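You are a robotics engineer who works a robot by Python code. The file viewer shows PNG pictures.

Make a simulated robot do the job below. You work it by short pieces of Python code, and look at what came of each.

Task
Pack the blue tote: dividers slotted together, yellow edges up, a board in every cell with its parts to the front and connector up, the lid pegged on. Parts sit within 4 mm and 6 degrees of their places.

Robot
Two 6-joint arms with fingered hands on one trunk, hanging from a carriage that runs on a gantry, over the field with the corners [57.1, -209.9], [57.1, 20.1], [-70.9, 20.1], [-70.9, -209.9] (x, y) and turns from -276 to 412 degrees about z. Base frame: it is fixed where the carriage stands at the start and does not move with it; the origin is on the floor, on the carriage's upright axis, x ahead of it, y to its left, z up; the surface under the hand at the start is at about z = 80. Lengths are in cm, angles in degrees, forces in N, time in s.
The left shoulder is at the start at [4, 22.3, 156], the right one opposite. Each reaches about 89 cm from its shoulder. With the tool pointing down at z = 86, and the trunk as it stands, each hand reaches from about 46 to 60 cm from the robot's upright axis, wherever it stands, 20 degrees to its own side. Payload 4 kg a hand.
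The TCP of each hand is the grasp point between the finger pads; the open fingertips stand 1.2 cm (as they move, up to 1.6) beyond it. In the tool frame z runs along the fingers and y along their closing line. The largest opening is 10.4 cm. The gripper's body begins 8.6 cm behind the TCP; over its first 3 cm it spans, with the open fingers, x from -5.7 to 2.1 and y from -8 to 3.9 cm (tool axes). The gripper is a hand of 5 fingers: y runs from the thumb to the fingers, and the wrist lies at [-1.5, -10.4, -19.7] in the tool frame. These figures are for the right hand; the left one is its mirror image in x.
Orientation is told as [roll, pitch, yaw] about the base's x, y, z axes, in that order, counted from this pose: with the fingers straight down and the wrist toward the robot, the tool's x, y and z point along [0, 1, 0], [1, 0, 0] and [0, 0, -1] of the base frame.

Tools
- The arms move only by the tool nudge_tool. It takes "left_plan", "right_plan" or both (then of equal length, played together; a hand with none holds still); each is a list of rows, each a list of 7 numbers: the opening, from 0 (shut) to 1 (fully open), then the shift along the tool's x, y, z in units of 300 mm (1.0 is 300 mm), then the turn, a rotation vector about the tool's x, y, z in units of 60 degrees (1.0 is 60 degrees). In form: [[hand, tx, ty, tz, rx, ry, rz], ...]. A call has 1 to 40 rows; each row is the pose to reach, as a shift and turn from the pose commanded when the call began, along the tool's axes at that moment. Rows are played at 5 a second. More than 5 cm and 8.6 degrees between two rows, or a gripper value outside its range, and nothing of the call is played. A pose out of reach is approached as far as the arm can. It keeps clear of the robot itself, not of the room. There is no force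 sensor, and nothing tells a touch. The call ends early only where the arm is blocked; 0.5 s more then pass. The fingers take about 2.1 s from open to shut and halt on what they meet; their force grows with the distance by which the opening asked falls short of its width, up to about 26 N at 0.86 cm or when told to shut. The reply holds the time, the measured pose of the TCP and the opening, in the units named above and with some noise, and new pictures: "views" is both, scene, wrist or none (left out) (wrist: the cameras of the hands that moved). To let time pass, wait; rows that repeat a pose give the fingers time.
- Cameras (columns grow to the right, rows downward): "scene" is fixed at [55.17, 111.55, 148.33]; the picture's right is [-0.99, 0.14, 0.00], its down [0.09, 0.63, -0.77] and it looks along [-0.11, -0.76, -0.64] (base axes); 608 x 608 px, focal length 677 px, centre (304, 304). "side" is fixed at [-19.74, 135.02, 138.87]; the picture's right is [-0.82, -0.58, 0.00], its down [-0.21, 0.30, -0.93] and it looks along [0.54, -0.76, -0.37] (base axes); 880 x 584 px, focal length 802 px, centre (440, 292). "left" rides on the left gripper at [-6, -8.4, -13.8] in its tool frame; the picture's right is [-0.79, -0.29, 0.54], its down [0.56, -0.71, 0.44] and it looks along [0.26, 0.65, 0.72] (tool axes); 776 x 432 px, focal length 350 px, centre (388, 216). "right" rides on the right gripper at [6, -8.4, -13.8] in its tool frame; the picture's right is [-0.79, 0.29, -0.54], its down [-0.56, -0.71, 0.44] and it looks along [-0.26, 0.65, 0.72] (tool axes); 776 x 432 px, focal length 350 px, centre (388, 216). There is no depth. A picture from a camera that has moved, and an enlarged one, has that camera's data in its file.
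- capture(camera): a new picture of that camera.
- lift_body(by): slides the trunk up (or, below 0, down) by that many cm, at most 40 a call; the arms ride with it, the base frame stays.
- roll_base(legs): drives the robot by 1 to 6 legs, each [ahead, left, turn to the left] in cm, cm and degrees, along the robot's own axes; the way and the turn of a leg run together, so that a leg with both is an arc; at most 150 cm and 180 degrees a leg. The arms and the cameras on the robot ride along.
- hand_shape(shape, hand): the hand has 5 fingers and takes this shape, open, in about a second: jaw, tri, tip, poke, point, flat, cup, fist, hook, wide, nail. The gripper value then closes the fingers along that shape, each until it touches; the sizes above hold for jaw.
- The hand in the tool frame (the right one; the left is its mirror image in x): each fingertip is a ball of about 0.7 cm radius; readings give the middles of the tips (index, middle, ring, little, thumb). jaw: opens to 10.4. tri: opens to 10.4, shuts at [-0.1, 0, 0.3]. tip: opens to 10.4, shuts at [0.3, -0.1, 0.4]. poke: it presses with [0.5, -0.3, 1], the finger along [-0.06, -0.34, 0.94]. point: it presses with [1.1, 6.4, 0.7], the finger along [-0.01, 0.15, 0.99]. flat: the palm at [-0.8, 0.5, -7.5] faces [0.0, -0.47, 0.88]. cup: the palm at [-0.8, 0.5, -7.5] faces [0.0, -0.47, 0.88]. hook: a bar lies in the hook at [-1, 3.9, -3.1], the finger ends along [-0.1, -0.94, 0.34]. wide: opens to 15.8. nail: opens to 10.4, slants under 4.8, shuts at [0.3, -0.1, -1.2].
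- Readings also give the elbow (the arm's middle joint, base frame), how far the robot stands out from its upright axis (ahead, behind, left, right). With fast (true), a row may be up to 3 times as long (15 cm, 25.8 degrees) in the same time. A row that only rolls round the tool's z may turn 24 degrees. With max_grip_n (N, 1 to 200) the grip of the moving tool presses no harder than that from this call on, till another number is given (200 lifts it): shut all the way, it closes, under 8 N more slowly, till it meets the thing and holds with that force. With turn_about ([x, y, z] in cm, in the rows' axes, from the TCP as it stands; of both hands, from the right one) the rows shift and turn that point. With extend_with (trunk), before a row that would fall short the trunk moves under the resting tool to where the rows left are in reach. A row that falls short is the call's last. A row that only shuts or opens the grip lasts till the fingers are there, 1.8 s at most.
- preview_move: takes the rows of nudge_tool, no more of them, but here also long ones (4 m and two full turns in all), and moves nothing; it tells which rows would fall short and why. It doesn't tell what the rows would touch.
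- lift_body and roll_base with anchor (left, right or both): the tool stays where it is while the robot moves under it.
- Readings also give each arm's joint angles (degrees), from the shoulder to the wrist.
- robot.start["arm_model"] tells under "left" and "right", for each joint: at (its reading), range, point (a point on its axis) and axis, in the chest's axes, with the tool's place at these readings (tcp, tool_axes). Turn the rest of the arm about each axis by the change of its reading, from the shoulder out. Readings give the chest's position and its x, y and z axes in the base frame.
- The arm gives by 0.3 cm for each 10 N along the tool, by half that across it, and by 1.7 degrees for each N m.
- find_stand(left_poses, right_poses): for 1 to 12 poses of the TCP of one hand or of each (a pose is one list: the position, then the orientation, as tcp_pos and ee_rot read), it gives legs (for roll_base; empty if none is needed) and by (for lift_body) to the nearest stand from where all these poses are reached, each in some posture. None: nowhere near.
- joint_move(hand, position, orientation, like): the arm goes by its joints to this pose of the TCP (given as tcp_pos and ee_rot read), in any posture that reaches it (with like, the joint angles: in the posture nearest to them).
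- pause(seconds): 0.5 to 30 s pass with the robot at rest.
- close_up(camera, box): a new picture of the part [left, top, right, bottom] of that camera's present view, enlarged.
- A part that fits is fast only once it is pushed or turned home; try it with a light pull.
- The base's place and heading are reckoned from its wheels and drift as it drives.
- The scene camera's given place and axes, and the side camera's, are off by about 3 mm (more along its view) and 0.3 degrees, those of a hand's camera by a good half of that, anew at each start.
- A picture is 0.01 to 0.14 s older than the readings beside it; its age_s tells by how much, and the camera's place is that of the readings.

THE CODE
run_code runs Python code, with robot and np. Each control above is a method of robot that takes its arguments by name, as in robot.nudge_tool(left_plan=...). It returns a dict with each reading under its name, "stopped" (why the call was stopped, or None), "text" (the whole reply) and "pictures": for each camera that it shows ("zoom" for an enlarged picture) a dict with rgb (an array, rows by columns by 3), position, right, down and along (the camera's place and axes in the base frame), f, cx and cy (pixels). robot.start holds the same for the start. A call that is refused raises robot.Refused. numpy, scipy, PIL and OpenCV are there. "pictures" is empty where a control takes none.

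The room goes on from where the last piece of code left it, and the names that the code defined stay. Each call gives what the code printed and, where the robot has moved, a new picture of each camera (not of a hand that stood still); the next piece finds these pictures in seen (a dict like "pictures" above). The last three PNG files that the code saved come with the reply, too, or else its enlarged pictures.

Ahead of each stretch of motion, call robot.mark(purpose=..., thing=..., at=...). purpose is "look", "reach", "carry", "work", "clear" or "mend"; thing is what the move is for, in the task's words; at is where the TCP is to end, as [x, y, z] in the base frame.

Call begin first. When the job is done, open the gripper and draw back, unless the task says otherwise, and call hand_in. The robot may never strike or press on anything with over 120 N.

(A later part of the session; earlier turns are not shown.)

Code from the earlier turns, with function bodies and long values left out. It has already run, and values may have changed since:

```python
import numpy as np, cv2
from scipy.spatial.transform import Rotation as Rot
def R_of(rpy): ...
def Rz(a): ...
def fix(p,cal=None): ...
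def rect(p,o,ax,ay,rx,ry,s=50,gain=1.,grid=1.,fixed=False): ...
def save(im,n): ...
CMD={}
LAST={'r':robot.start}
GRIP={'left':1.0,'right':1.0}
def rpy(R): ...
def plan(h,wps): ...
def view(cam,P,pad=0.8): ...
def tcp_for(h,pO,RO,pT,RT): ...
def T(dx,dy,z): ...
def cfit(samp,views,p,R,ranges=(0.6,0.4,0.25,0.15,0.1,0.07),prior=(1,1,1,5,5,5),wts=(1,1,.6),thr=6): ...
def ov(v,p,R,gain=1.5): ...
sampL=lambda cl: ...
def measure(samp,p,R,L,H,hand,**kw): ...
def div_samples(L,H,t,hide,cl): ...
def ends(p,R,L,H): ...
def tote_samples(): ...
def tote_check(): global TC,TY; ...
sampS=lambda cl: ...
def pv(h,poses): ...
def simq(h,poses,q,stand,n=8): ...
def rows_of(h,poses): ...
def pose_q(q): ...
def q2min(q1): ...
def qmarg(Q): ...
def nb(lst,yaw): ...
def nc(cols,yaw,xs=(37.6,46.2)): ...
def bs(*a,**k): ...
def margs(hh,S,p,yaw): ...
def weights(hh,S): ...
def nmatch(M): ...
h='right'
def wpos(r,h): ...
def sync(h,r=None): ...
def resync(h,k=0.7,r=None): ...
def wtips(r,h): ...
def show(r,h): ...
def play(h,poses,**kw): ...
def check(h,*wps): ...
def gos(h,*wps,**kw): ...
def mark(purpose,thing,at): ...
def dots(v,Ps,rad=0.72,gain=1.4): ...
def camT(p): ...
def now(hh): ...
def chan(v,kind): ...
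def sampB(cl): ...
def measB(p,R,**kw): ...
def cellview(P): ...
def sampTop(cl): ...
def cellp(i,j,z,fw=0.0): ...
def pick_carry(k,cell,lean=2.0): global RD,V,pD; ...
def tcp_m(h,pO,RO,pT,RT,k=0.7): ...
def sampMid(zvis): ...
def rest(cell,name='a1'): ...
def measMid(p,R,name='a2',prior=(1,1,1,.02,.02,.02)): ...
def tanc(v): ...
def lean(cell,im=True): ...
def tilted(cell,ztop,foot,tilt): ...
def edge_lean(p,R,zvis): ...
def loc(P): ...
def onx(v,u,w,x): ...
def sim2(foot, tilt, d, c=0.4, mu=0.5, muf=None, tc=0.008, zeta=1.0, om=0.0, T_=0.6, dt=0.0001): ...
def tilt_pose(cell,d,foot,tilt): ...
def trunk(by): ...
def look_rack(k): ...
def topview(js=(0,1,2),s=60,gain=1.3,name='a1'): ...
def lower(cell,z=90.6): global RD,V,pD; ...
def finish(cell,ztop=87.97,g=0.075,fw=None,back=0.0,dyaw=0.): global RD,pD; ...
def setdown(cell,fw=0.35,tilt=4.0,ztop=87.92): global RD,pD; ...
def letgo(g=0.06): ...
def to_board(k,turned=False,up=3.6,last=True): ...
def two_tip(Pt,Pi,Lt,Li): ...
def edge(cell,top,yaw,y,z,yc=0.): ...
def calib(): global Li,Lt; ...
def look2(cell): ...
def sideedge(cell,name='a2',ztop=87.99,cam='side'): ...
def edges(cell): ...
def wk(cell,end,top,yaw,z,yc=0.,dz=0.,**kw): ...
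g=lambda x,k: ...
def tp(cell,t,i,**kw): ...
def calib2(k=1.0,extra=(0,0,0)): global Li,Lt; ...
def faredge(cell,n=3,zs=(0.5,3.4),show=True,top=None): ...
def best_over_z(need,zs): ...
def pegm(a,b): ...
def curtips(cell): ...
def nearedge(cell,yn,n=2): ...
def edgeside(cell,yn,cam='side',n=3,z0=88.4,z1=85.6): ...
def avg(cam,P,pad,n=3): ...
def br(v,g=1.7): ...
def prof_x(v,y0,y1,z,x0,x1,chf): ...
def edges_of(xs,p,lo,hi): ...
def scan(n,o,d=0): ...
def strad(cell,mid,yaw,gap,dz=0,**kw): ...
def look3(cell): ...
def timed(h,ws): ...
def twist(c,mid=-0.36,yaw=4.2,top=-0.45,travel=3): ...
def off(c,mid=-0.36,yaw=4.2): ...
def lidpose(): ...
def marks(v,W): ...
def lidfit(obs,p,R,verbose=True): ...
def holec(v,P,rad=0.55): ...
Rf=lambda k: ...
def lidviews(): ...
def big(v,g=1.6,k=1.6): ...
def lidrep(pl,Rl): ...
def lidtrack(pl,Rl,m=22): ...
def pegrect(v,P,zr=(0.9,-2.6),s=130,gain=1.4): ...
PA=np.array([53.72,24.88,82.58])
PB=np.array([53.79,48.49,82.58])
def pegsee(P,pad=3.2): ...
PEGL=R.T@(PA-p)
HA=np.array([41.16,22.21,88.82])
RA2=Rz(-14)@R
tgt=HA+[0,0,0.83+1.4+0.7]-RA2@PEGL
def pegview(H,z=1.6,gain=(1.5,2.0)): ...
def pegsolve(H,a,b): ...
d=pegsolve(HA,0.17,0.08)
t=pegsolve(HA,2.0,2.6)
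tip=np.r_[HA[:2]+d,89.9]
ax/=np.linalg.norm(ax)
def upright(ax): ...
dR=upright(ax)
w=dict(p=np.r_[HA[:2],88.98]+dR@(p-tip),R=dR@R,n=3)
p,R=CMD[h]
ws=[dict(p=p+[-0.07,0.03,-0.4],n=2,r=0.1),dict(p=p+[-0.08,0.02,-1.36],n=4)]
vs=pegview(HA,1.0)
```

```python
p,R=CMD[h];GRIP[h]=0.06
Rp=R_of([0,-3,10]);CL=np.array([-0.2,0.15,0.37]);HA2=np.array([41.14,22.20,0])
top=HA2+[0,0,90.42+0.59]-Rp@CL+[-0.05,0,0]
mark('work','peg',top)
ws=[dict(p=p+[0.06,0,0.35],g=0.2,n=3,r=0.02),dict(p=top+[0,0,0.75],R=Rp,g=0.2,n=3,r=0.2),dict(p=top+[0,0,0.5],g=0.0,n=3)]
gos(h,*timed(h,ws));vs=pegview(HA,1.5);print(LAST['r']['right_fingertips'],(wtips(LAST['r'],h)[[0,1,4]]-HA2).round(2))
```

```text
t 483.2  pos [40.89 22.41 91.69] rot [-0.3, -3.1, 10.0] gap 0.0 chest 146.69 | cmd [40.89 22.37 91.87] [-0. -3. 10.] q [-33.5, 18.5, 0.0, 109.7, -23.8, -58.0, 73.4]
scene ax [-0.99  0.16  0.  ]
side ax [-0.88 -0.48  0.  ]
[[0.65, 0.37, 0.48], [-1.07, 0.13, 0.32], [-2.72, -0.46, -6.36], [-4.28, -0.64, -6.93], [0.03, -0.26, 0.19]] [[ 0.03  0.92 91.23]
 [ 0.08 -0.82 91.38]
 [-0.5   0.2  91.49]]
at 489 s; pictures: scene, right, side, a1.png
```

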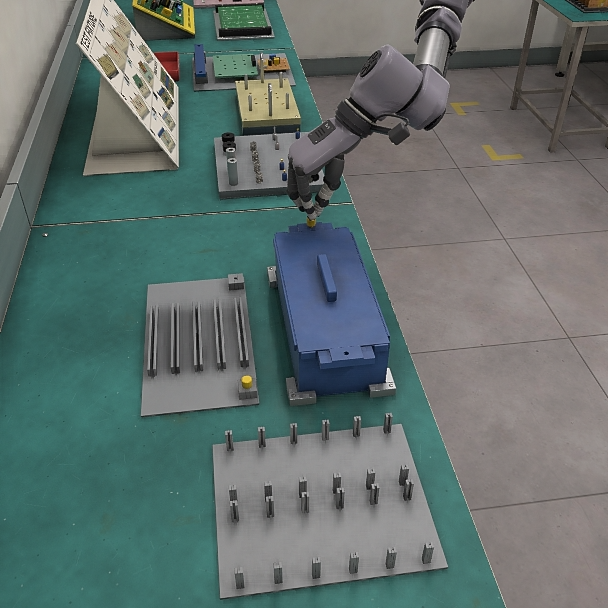

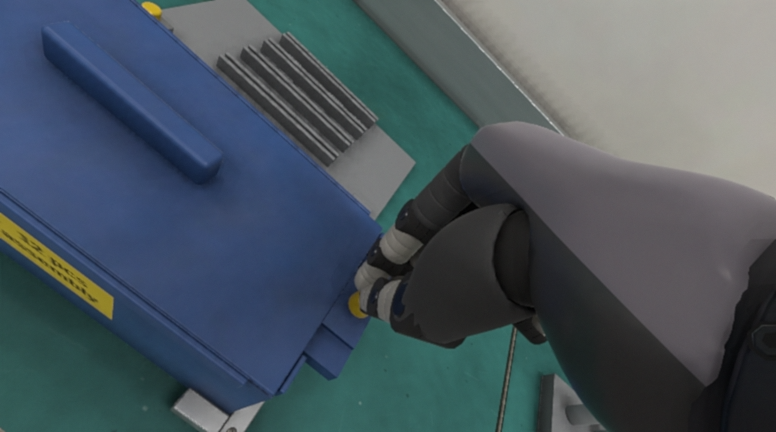

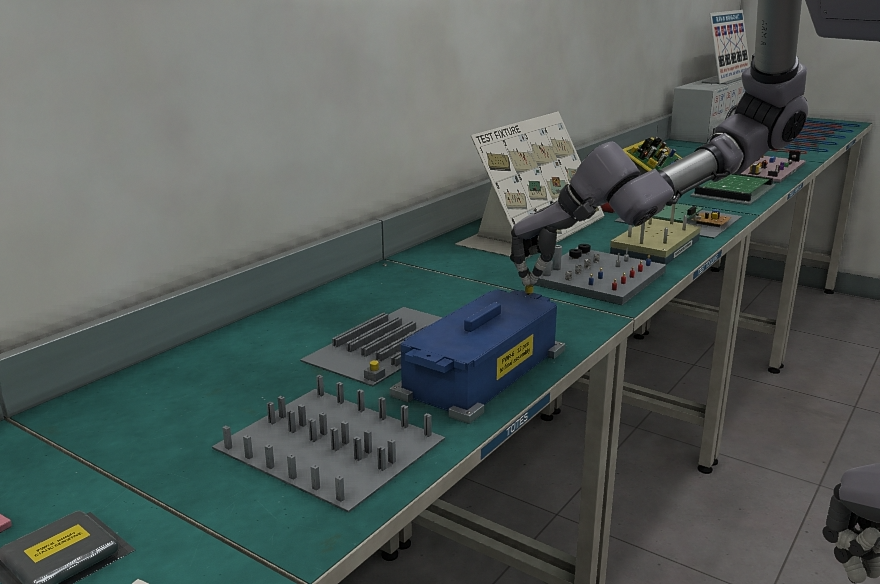

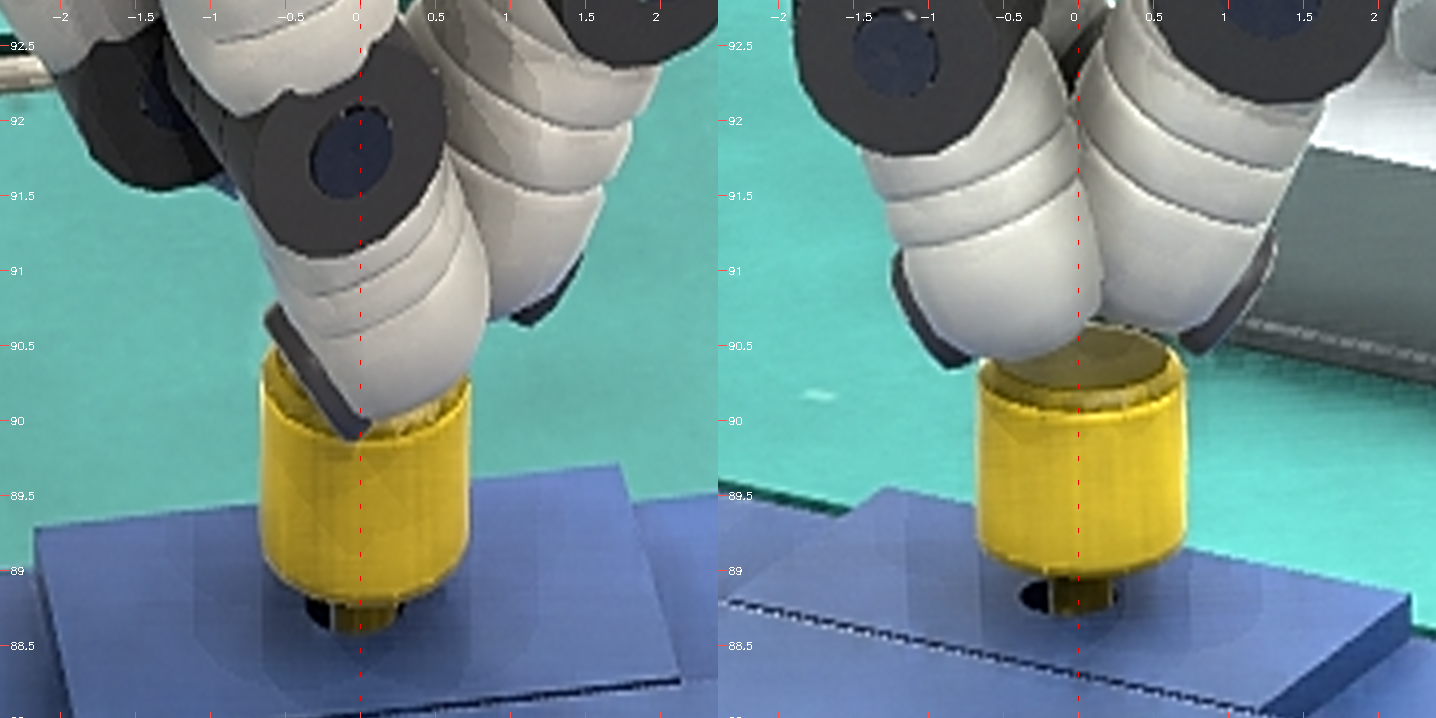

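```python
p,R=CMD[h]
ws=[dict(p=p+[0.13,-0.07,-0.25],n=1.5,r=0.1),dict(p=p+[0.03,-0.1,-1.45],n=4.5)]
mark('work','peg',ws[-1]['p']);gos(h,*timed(h,ws))
def pegview(H,z=1.6,gain=(1.5,2.0),n=1):
    vs=[avg(c,[H+[0,0,z]],1.0,n) for c in('scene','side')];I=[]
    for v,g in zip(vs,gain):
        f=fix(v);d=H-f['position'];d[2]=0;d/=np.linalg.norm(d);ax=np.array([d[1],-d[0],0])
        im=rect(v,[H[0],H[1],0],ax,[0,0,1],(-2.4,2.4),(92.8,88.0),s=150,gain=g,grid=0.5)[:718,:718].copy()
        for yy in range(0,718,24): cv2.line(im,(360,yy),(360,yy+4),(255,0,0),1)
        I.append(im)
    save(np.hstack(I),'a1');return vs
vs=pegview(HA,1.0);print(LAST['r']['right_fingertips'])
```

```text
t 492.8  pos [41.15 22.26 90.94] rot [-0.2, -3.1, 10.3] gap 0.0 chest 146.7 | cmd [40.92 22.27 90.42] [-0. -3. 10.] q [-32.9, 18.0, 0.0, 107.6, -24.6, -56.3, 73.9]
[[0.65, 0.37, 0.48], [-0.97, -0.07, 0.13], [-2.72, -0.56, -6.08], [-4.13, -0.9, -6.63], [0.03, -0.59, 0.27]]
at 493 s; pictures: scene, right, side, a1.png
```

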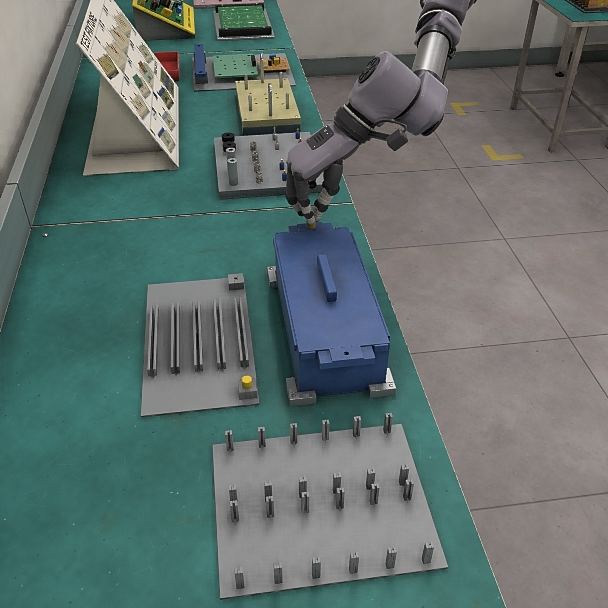

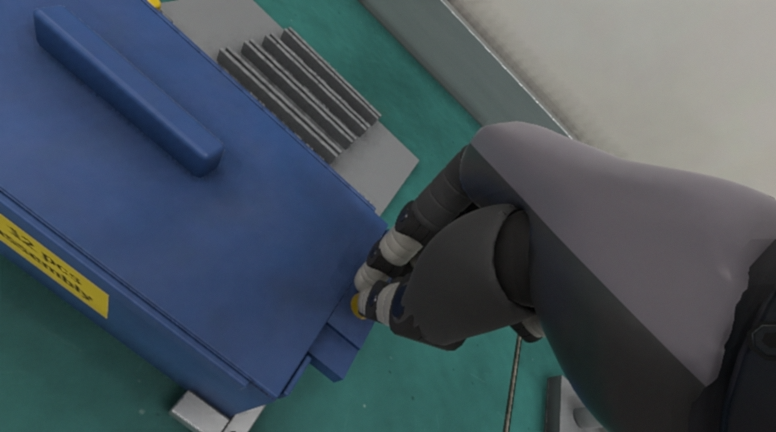

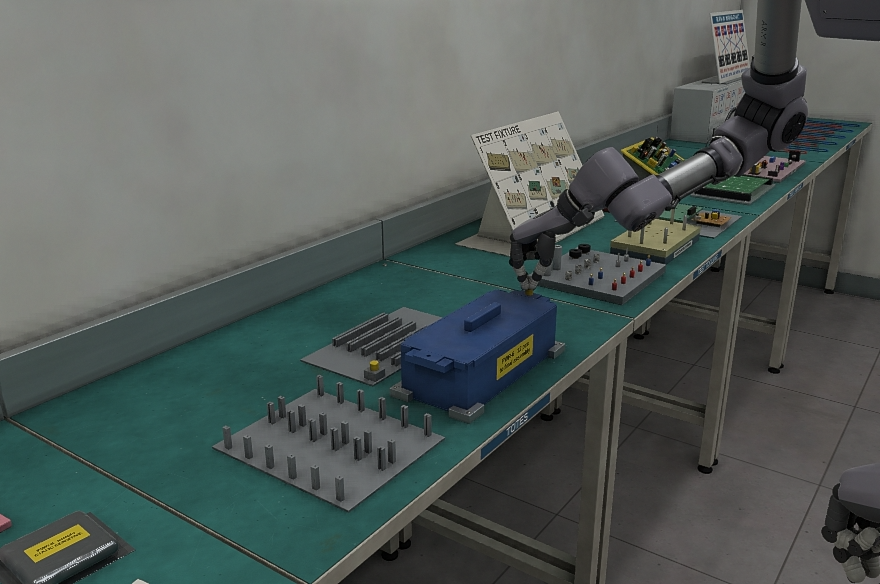

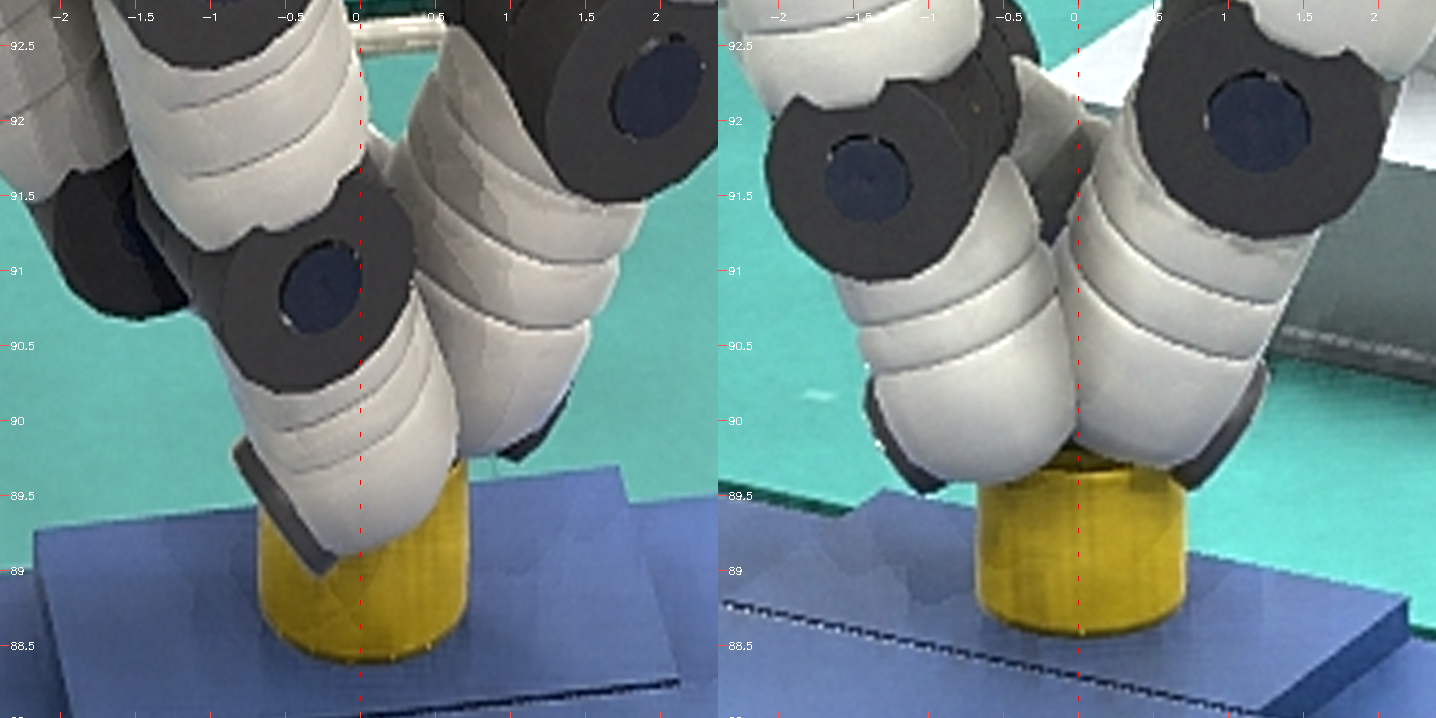

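```python
def gostep(h,ws,sched,**kw):
    check(h,*ws);ps=plan(h,ws);g=GRIP[h];out=[]
    for i,(p_,R_,_) in enumerate(ps):
        g=sched.get(i,g);out.append((p_,R_,g))
    return play(h,out,**kw)
p,R=CMD[h];RB=R_of([0,-3,58]);PEG_IN=np.array([-0.2,-0.05,0.35]);pB=PB-RB@PEG_IN
ws=[dict(p=p+[0.1,0,0.9],v=0.45,r=0.2),dict(p=p+[1.0,1.0,2.8],v=1.5,r=1.2),dict(p=[52.5,44,92.5],R=R_of([0,-3,48]),v=3.8,r=3.5),dict(p=pB+[0,0,4.0],R=RB,v=3,r=1.5),dict(p=pB+[0,0,0.1],v=1.1)]
mark('reach','peg',pB);gostep(h,ws,{4:0.3});pegsee(PB)
_v=pegview(HA,1.0);import shutil
save(np.hstack([rect(v,[HA[0],HA[1],0],ax_,[0,0,1],(-2.4,2.4),(91.5,88.0),s=130,gain=1.6,grid=0.5)[:450,:620] for v,ax_ in zip(_v,([-0.99,0.16,0],[-0.88,-0.48,0]))]),'a3');pegsee(PB)
```

```text
t 496.9  pos [53.66 48.74 82.84] rot [0.1, -3.0, 58.0] gap 3.18 chest 146.69 | cmd [53.64 48.62 83.03] [ 0. -3. 58.] q [22.6, 14.3, 0.0, 45.1, 24.6, -29.8, -15.2]
tips rel [[0.36, 2.62, -0.12], [1.93, 1.58, -0.04], [-1.34, -1.79, -0.16]]
tips rel [[0.36, 2.62, -0.12], [1.93, 1.58, -0.04], [-1.34, -1.79, -0.16]]
at 497 s; pictures: scene, right, side, a3.png, a1.png, a2.png
```

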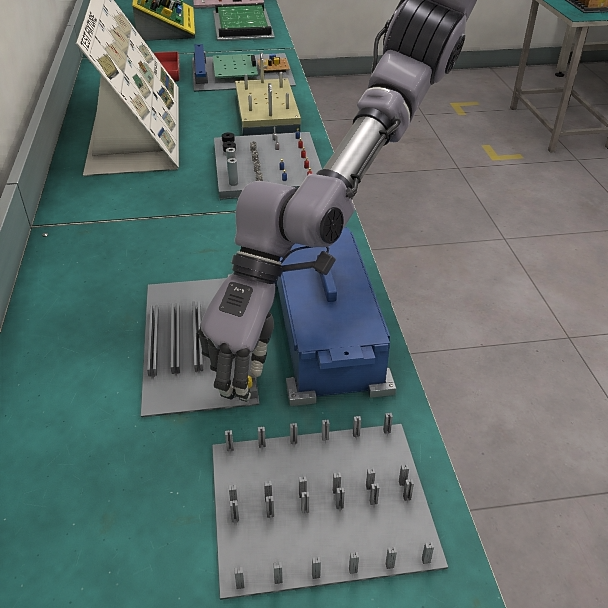

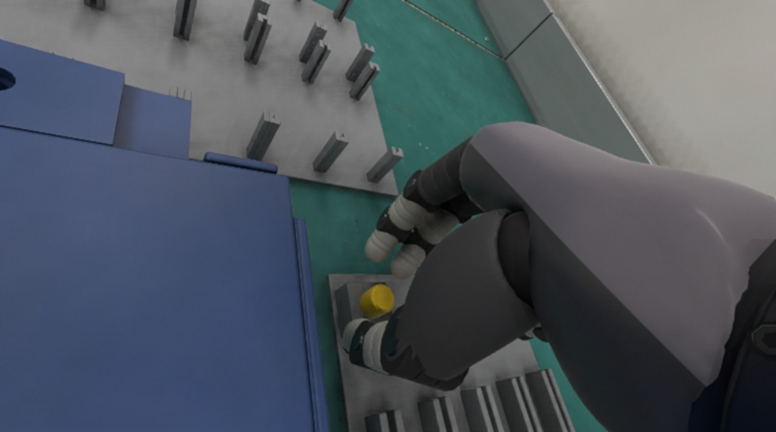

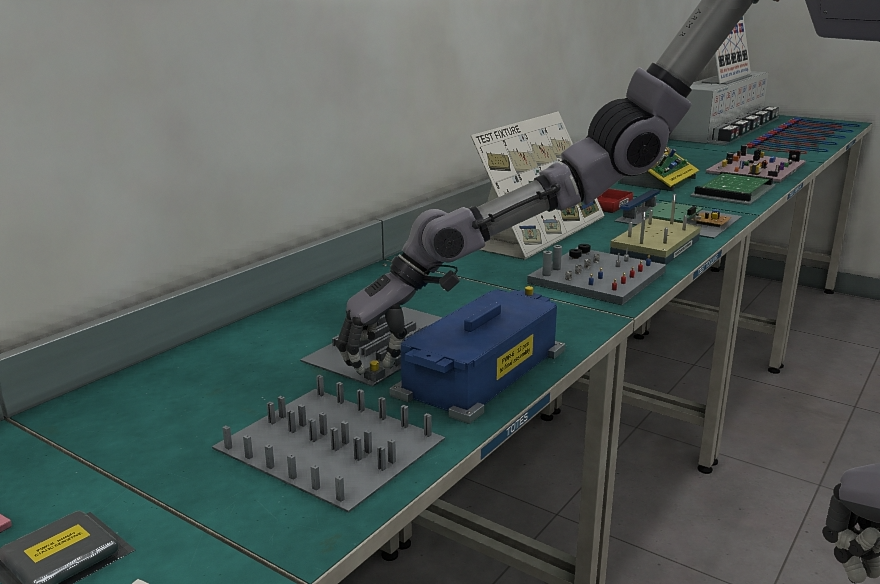

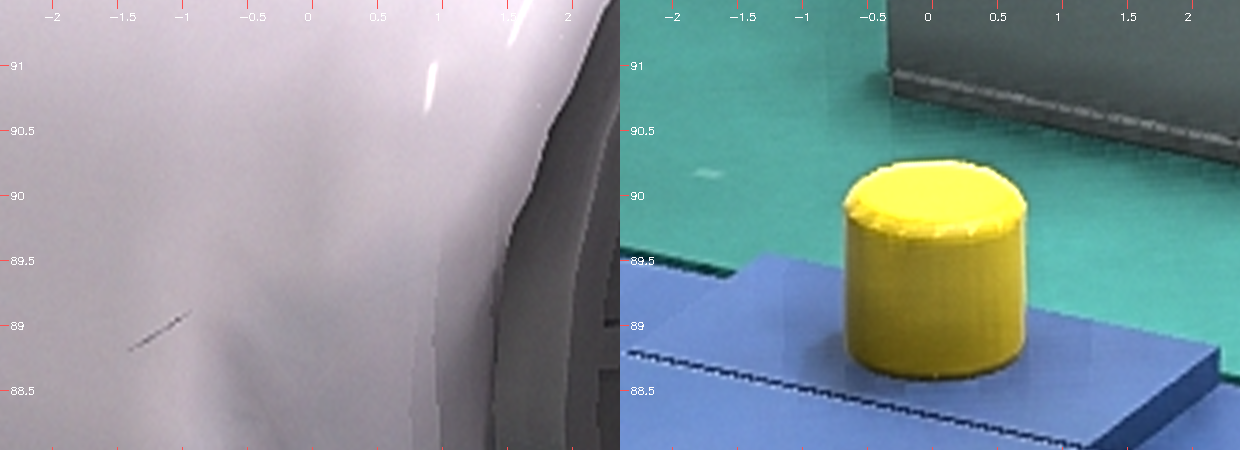

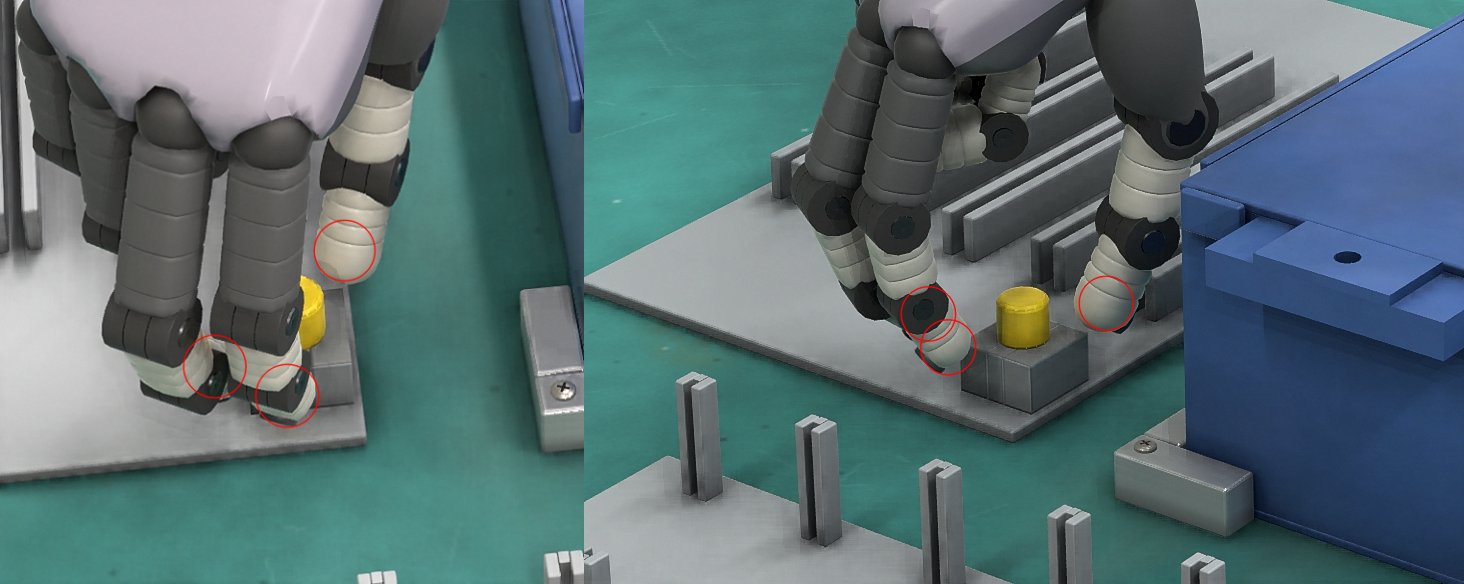

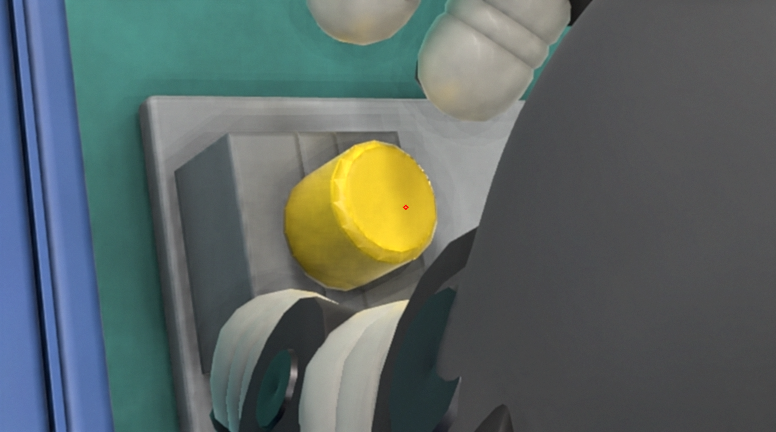

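```python
p,R=CMD[h];p=p+[-0.15,-0.03,0.2]
r=play(h,[(p,R,0.3),(p,R,0.0)],max_grip_n=14);print(r['right_fingertips']);pegsee(PB)
```

```text
t 498.7  pos [53.56 48.7  83.08] rot [0.1, -3.0, 58.0] gap 0.9 chest 146.69 | cmd [53.49 48.59 83.23] [ 0. -3. 58.] q [22.1, 14.3, 0.0, 46.3, 24.0, -30.4, -14.4]
[[0.52, 0.67, 0.27], [-1.04, 1.05, 0.28], [-2.63, -0.67, -5.45], [-4.18, -1.05, -6.18], [-0.03, -1.31, 0.33]]
tips rel [[-0.31, 1.07, 0.27], [1.22, 0.56, 0.27], [-0.89, -0.9, 0.1]]
at 499 s; pictures: scene, right, side, a1.png, a2.png
```

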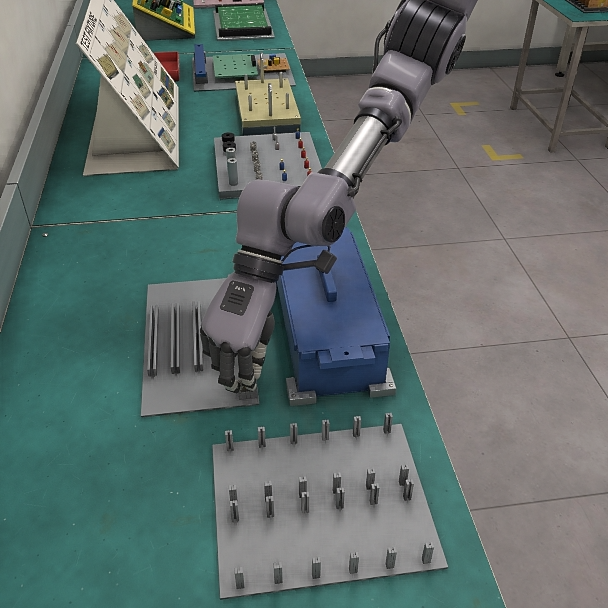

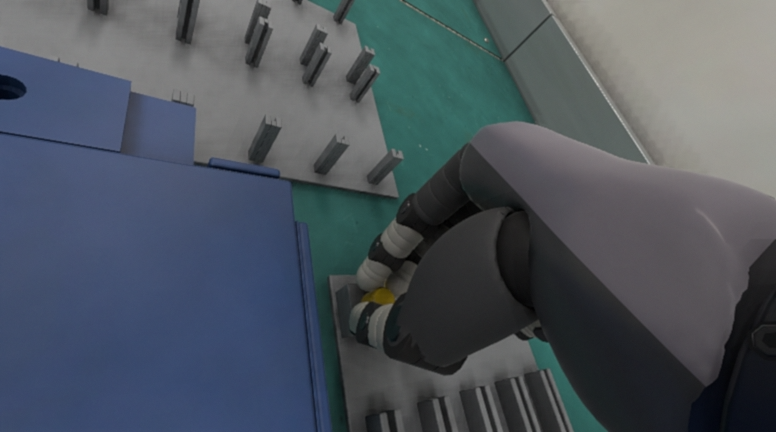

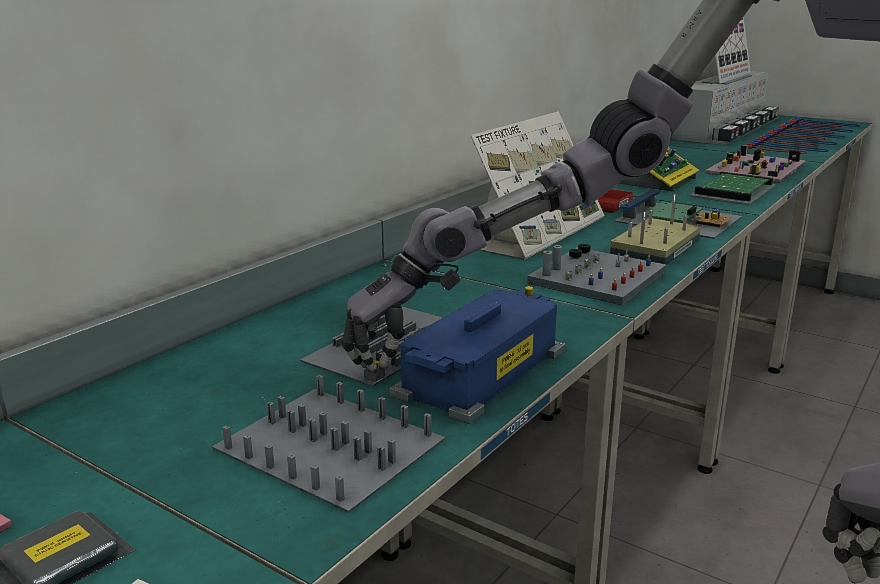

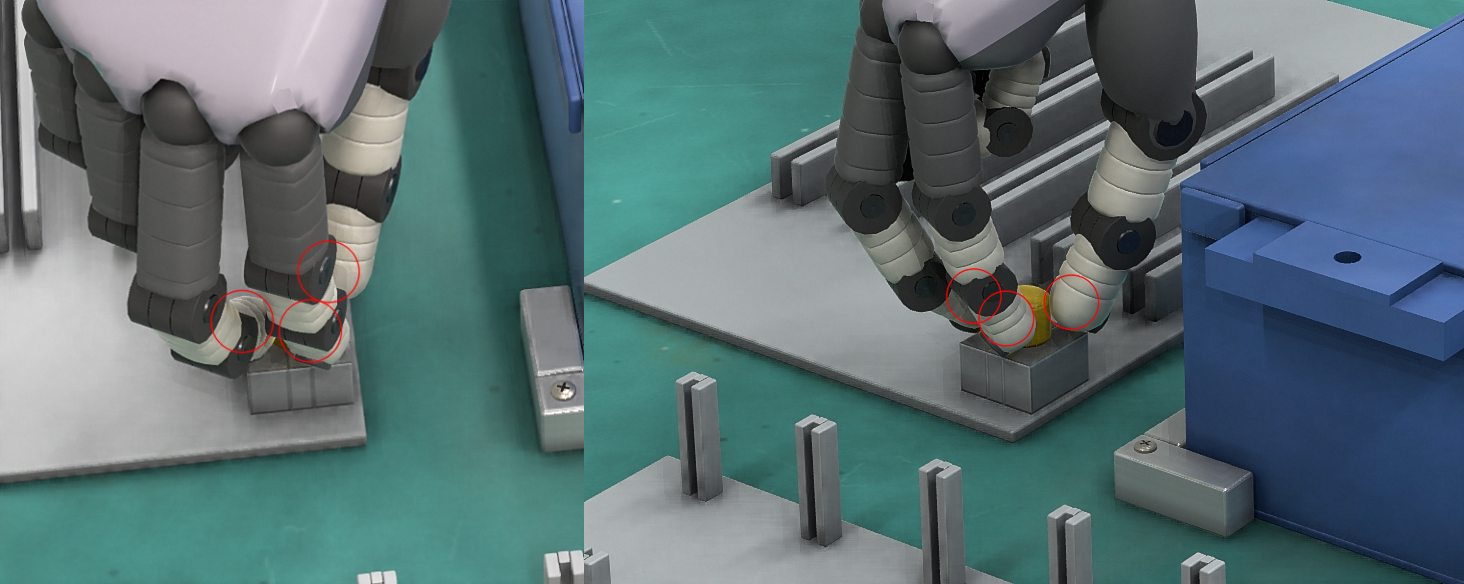

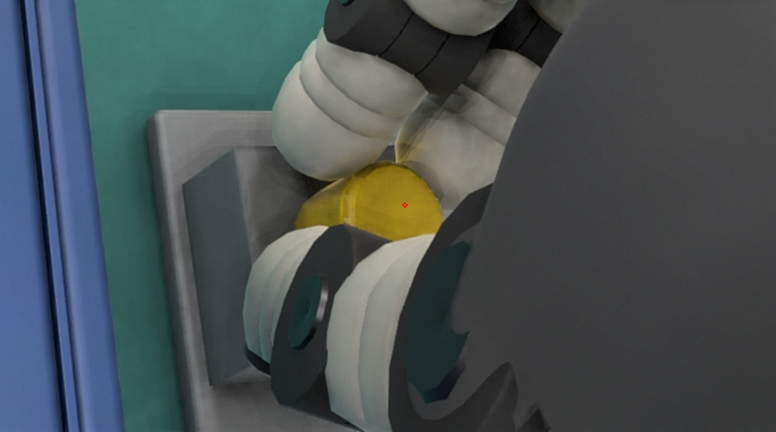

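```python
p,R=CMD[h];PEGL=R.T@(PB-p);HB=np.array([41.075,51.355,88.82])
RB2=Rz(14)@R;tgt=HB+[0,0,0.83+1.2+0.6]-RB2@PEGL
mark('carry','peg',tgt)
ws=[dict(p=p+[0,0,1.7],v=0.55,r=0.3),dict(p=p+[-0.3,0.2,7.2],v=2.2,r=2.0),dict(p=[48,50.6,93.6],R=Rz(7)@R,v=2.6,r=2.5),dict(p=tgt+[0,0,1.0],R=RB2,v=2.2,r=0.6),dict(p=tgt,v=0.7)]
gos(h,*ws);print(LAST['r']['right_fingertips']);vs=pegview(HB,1.4,(1.3,1.8),2);save(br(view('right',[HB+[0,0,1.5]],2.5),1.5),'a2')
```

```text
t 502.2  pos [40.7  51.46 91.97] rot [-0.1, -3.2, 72.2] gap 0.51 chest 146.69 | cmd [40.76 51.38 92.1 ] [ 0. -3. 72.] q [6.1, 6.4, 0.0, 88.1, 15.4, -54.9, -14.1]
[[0.6, 0.35, 0.21], [-1.02, 0.94, 0.4], [-2.77, -0.4, -6.67], [-4.3, -0.65, -7.1], [0.16, -1.1, 0.21]]
at 502 s; pictures: scene, right, side, a1.png, a2.png
```

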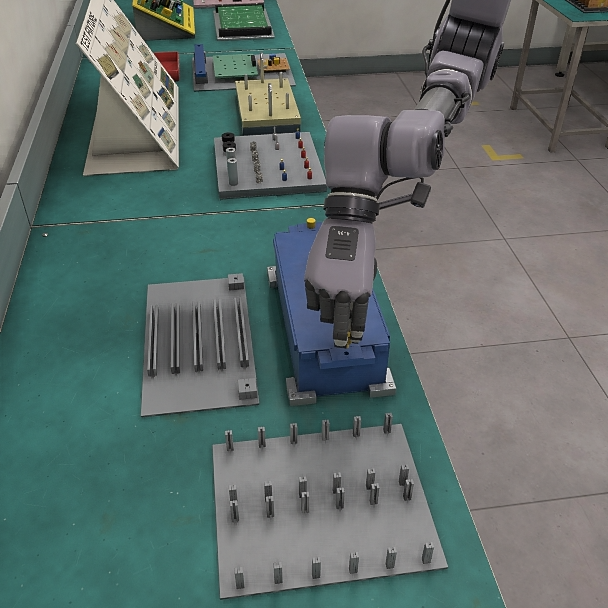

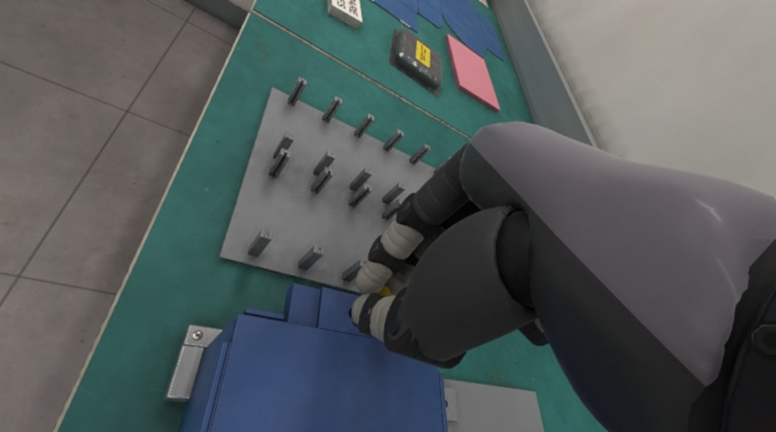

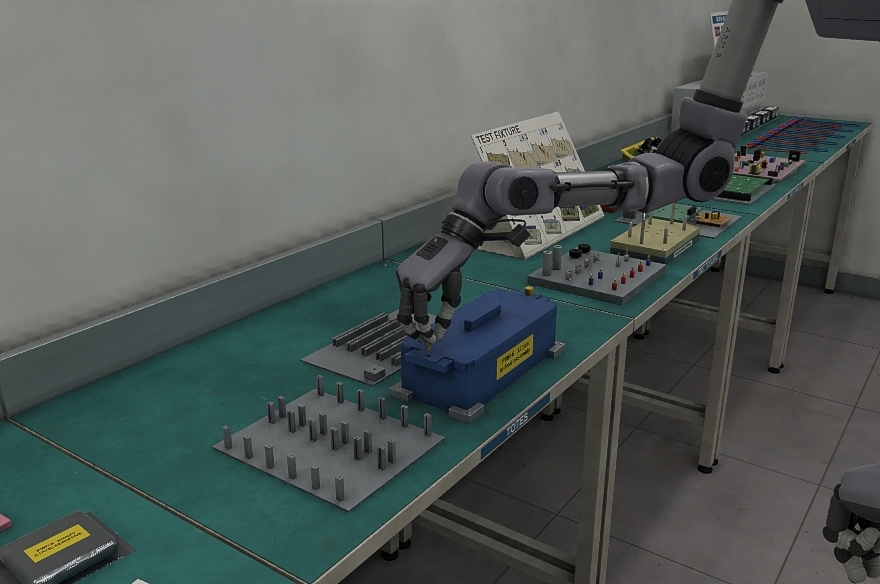

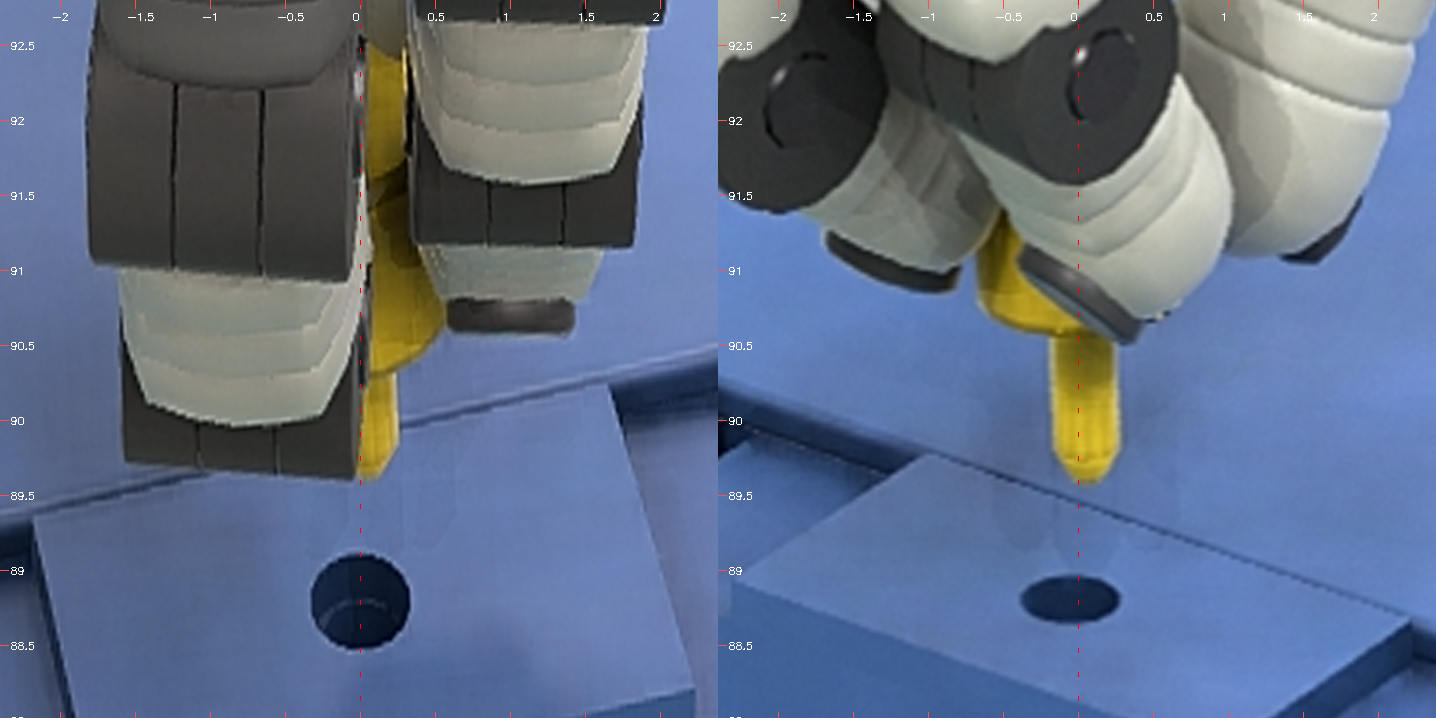

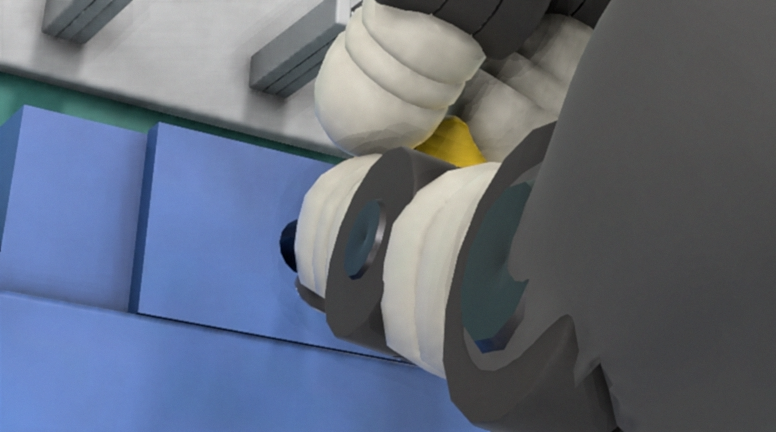

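```python
d=pegsolve(HB,0.04,0.05);t=pegsolve(HB,-1.8,-1.8);print(d,t)
tip=np.r_[HB[:2]+d,89.63];ax=np.r_[np.tan(np.radians(t)),1];ax/=np.linalg.norm(ax)
p,R=CMD[h];dR=upright(ax);w=lambda z,dx=0,**k:dict(p=np.r_[HB[:2]+[dx,0],z]+dR@(p-tip),R=dR@R,**k)
ws=[w(89.0,n=2,r=0.15),w(87.8,-0.03,n=5)]
mark('work','peg',ws[-1]['p']);gos(h,*timed(h,ws));vs=pegview(HB,1.0,(1.3,1.8));print(LAST['r']['right_fingertips'])
```

```text
[-0.05 -0.02] [1.94 0.39]
t 504.1  pos [40.69 51.58 90.53] rot [-1.7, -3.9, 72.2] gap 0.6 chest 146.7 | cmd [40.69 51.39 90.26] [-1.7 -4.  72.1] q [6.0, 5.5, 0.0, 85.1, 13.7, -50.8, -15.3]
[[0.6, 0.35, 0.21], [-1.0, 0.95, 0.26], [-2.77, -0.4, -6.67], [-4.3, -0.65, -7.1], [0.0, -1.14, 0.18]]
at 504 s; pictures: scene, right, side, a1.png
```

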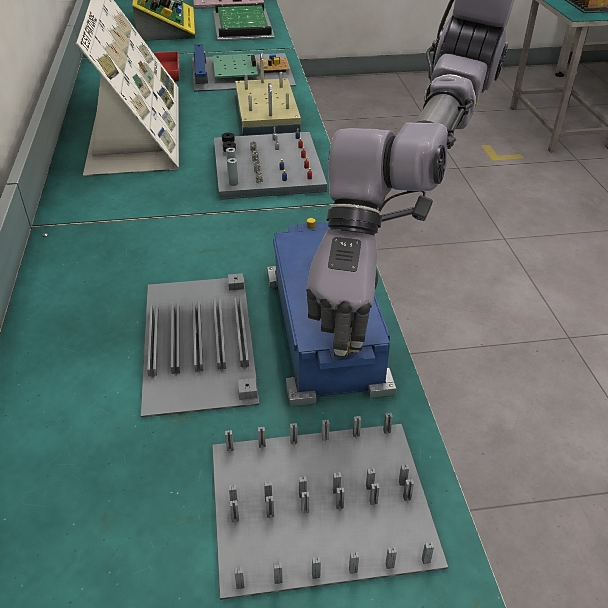

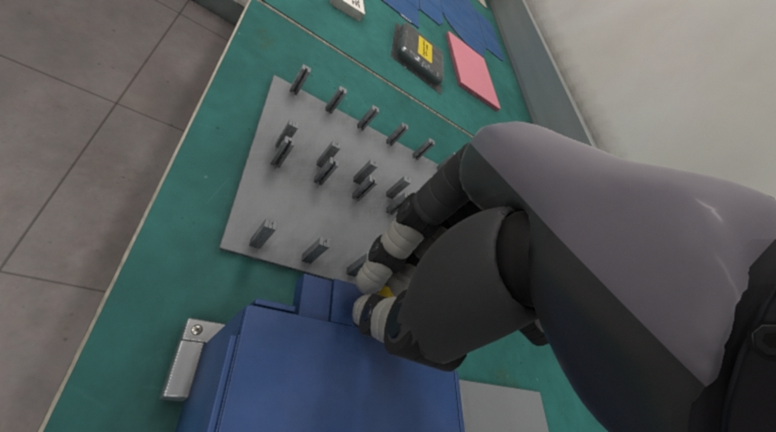

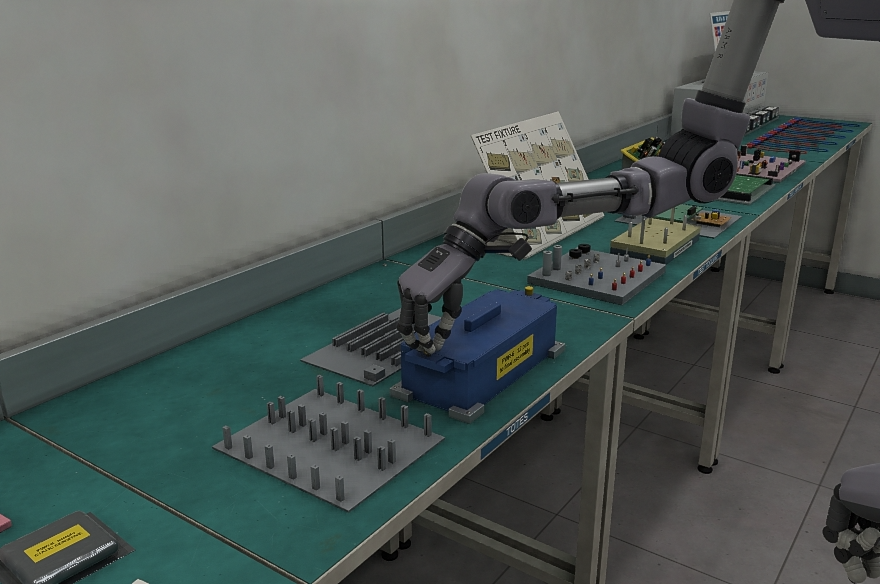

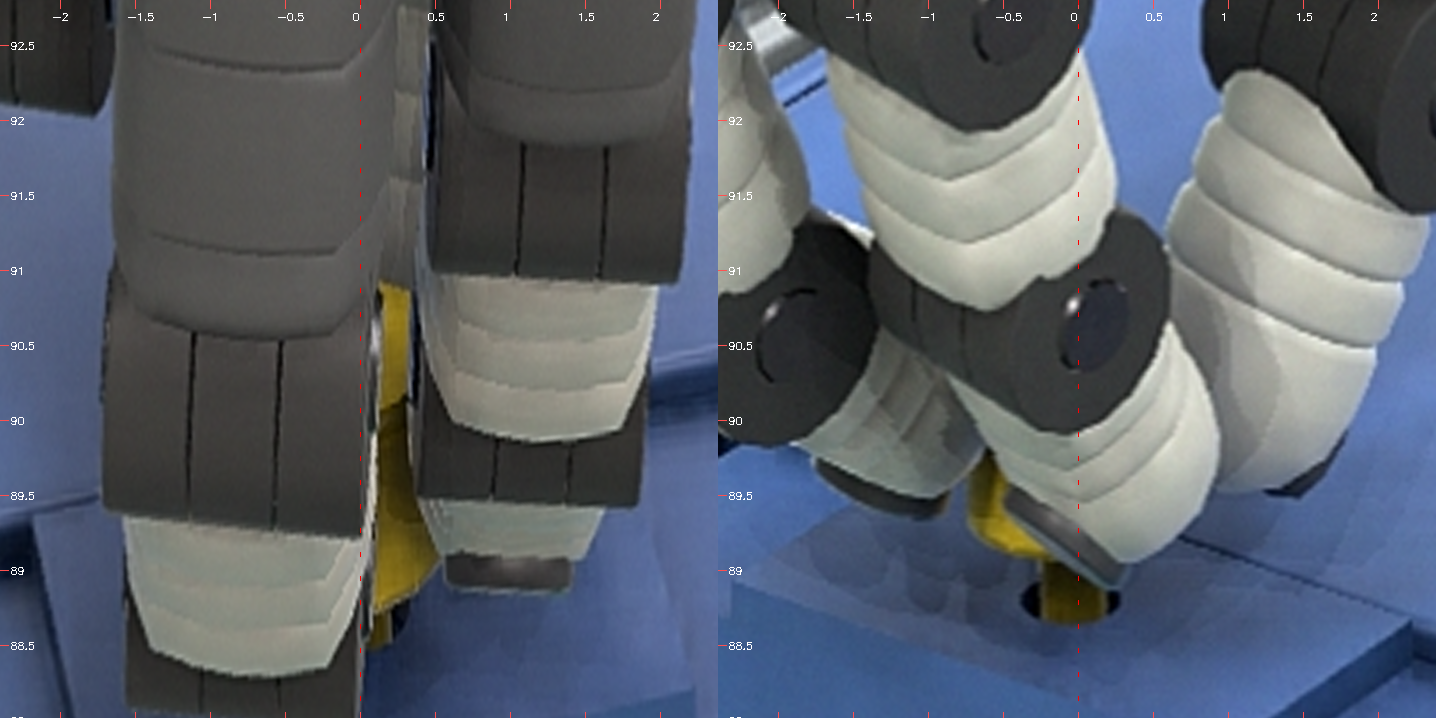

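```python
p,R=CMD[h];ws=[dict(p=p+[-0.02,-0.12,-0.85],n=4)]
mark('work','peg',ws[-1]['p']);gos(h,*timed(h,ws));vs=pegview(HB,1.0,(1.3,1.8));print(LAST['r']['right_fingertips'])
```

```text
t 505.5  pos [40.83 51.42 89.96] rot [-1.8, -4.1, 72.2] gap 0.65 chest 146.7 | cmd [40.67 51.27 89.41] [-1.7 -4.  72.1] q [5.9, 5.4, 0.0, 84.1, 13.9, -49.6, -15.6]
[[0.52, 0.29, 0.31], [-1.0, 0.95, 0.26], [-2.77, -0.4, -6.67], [-4.3, -0.65, -7.1], [0.0, -1.14, 0.18]]
at 506 s; pictures: scene, right, side, a1.png
```

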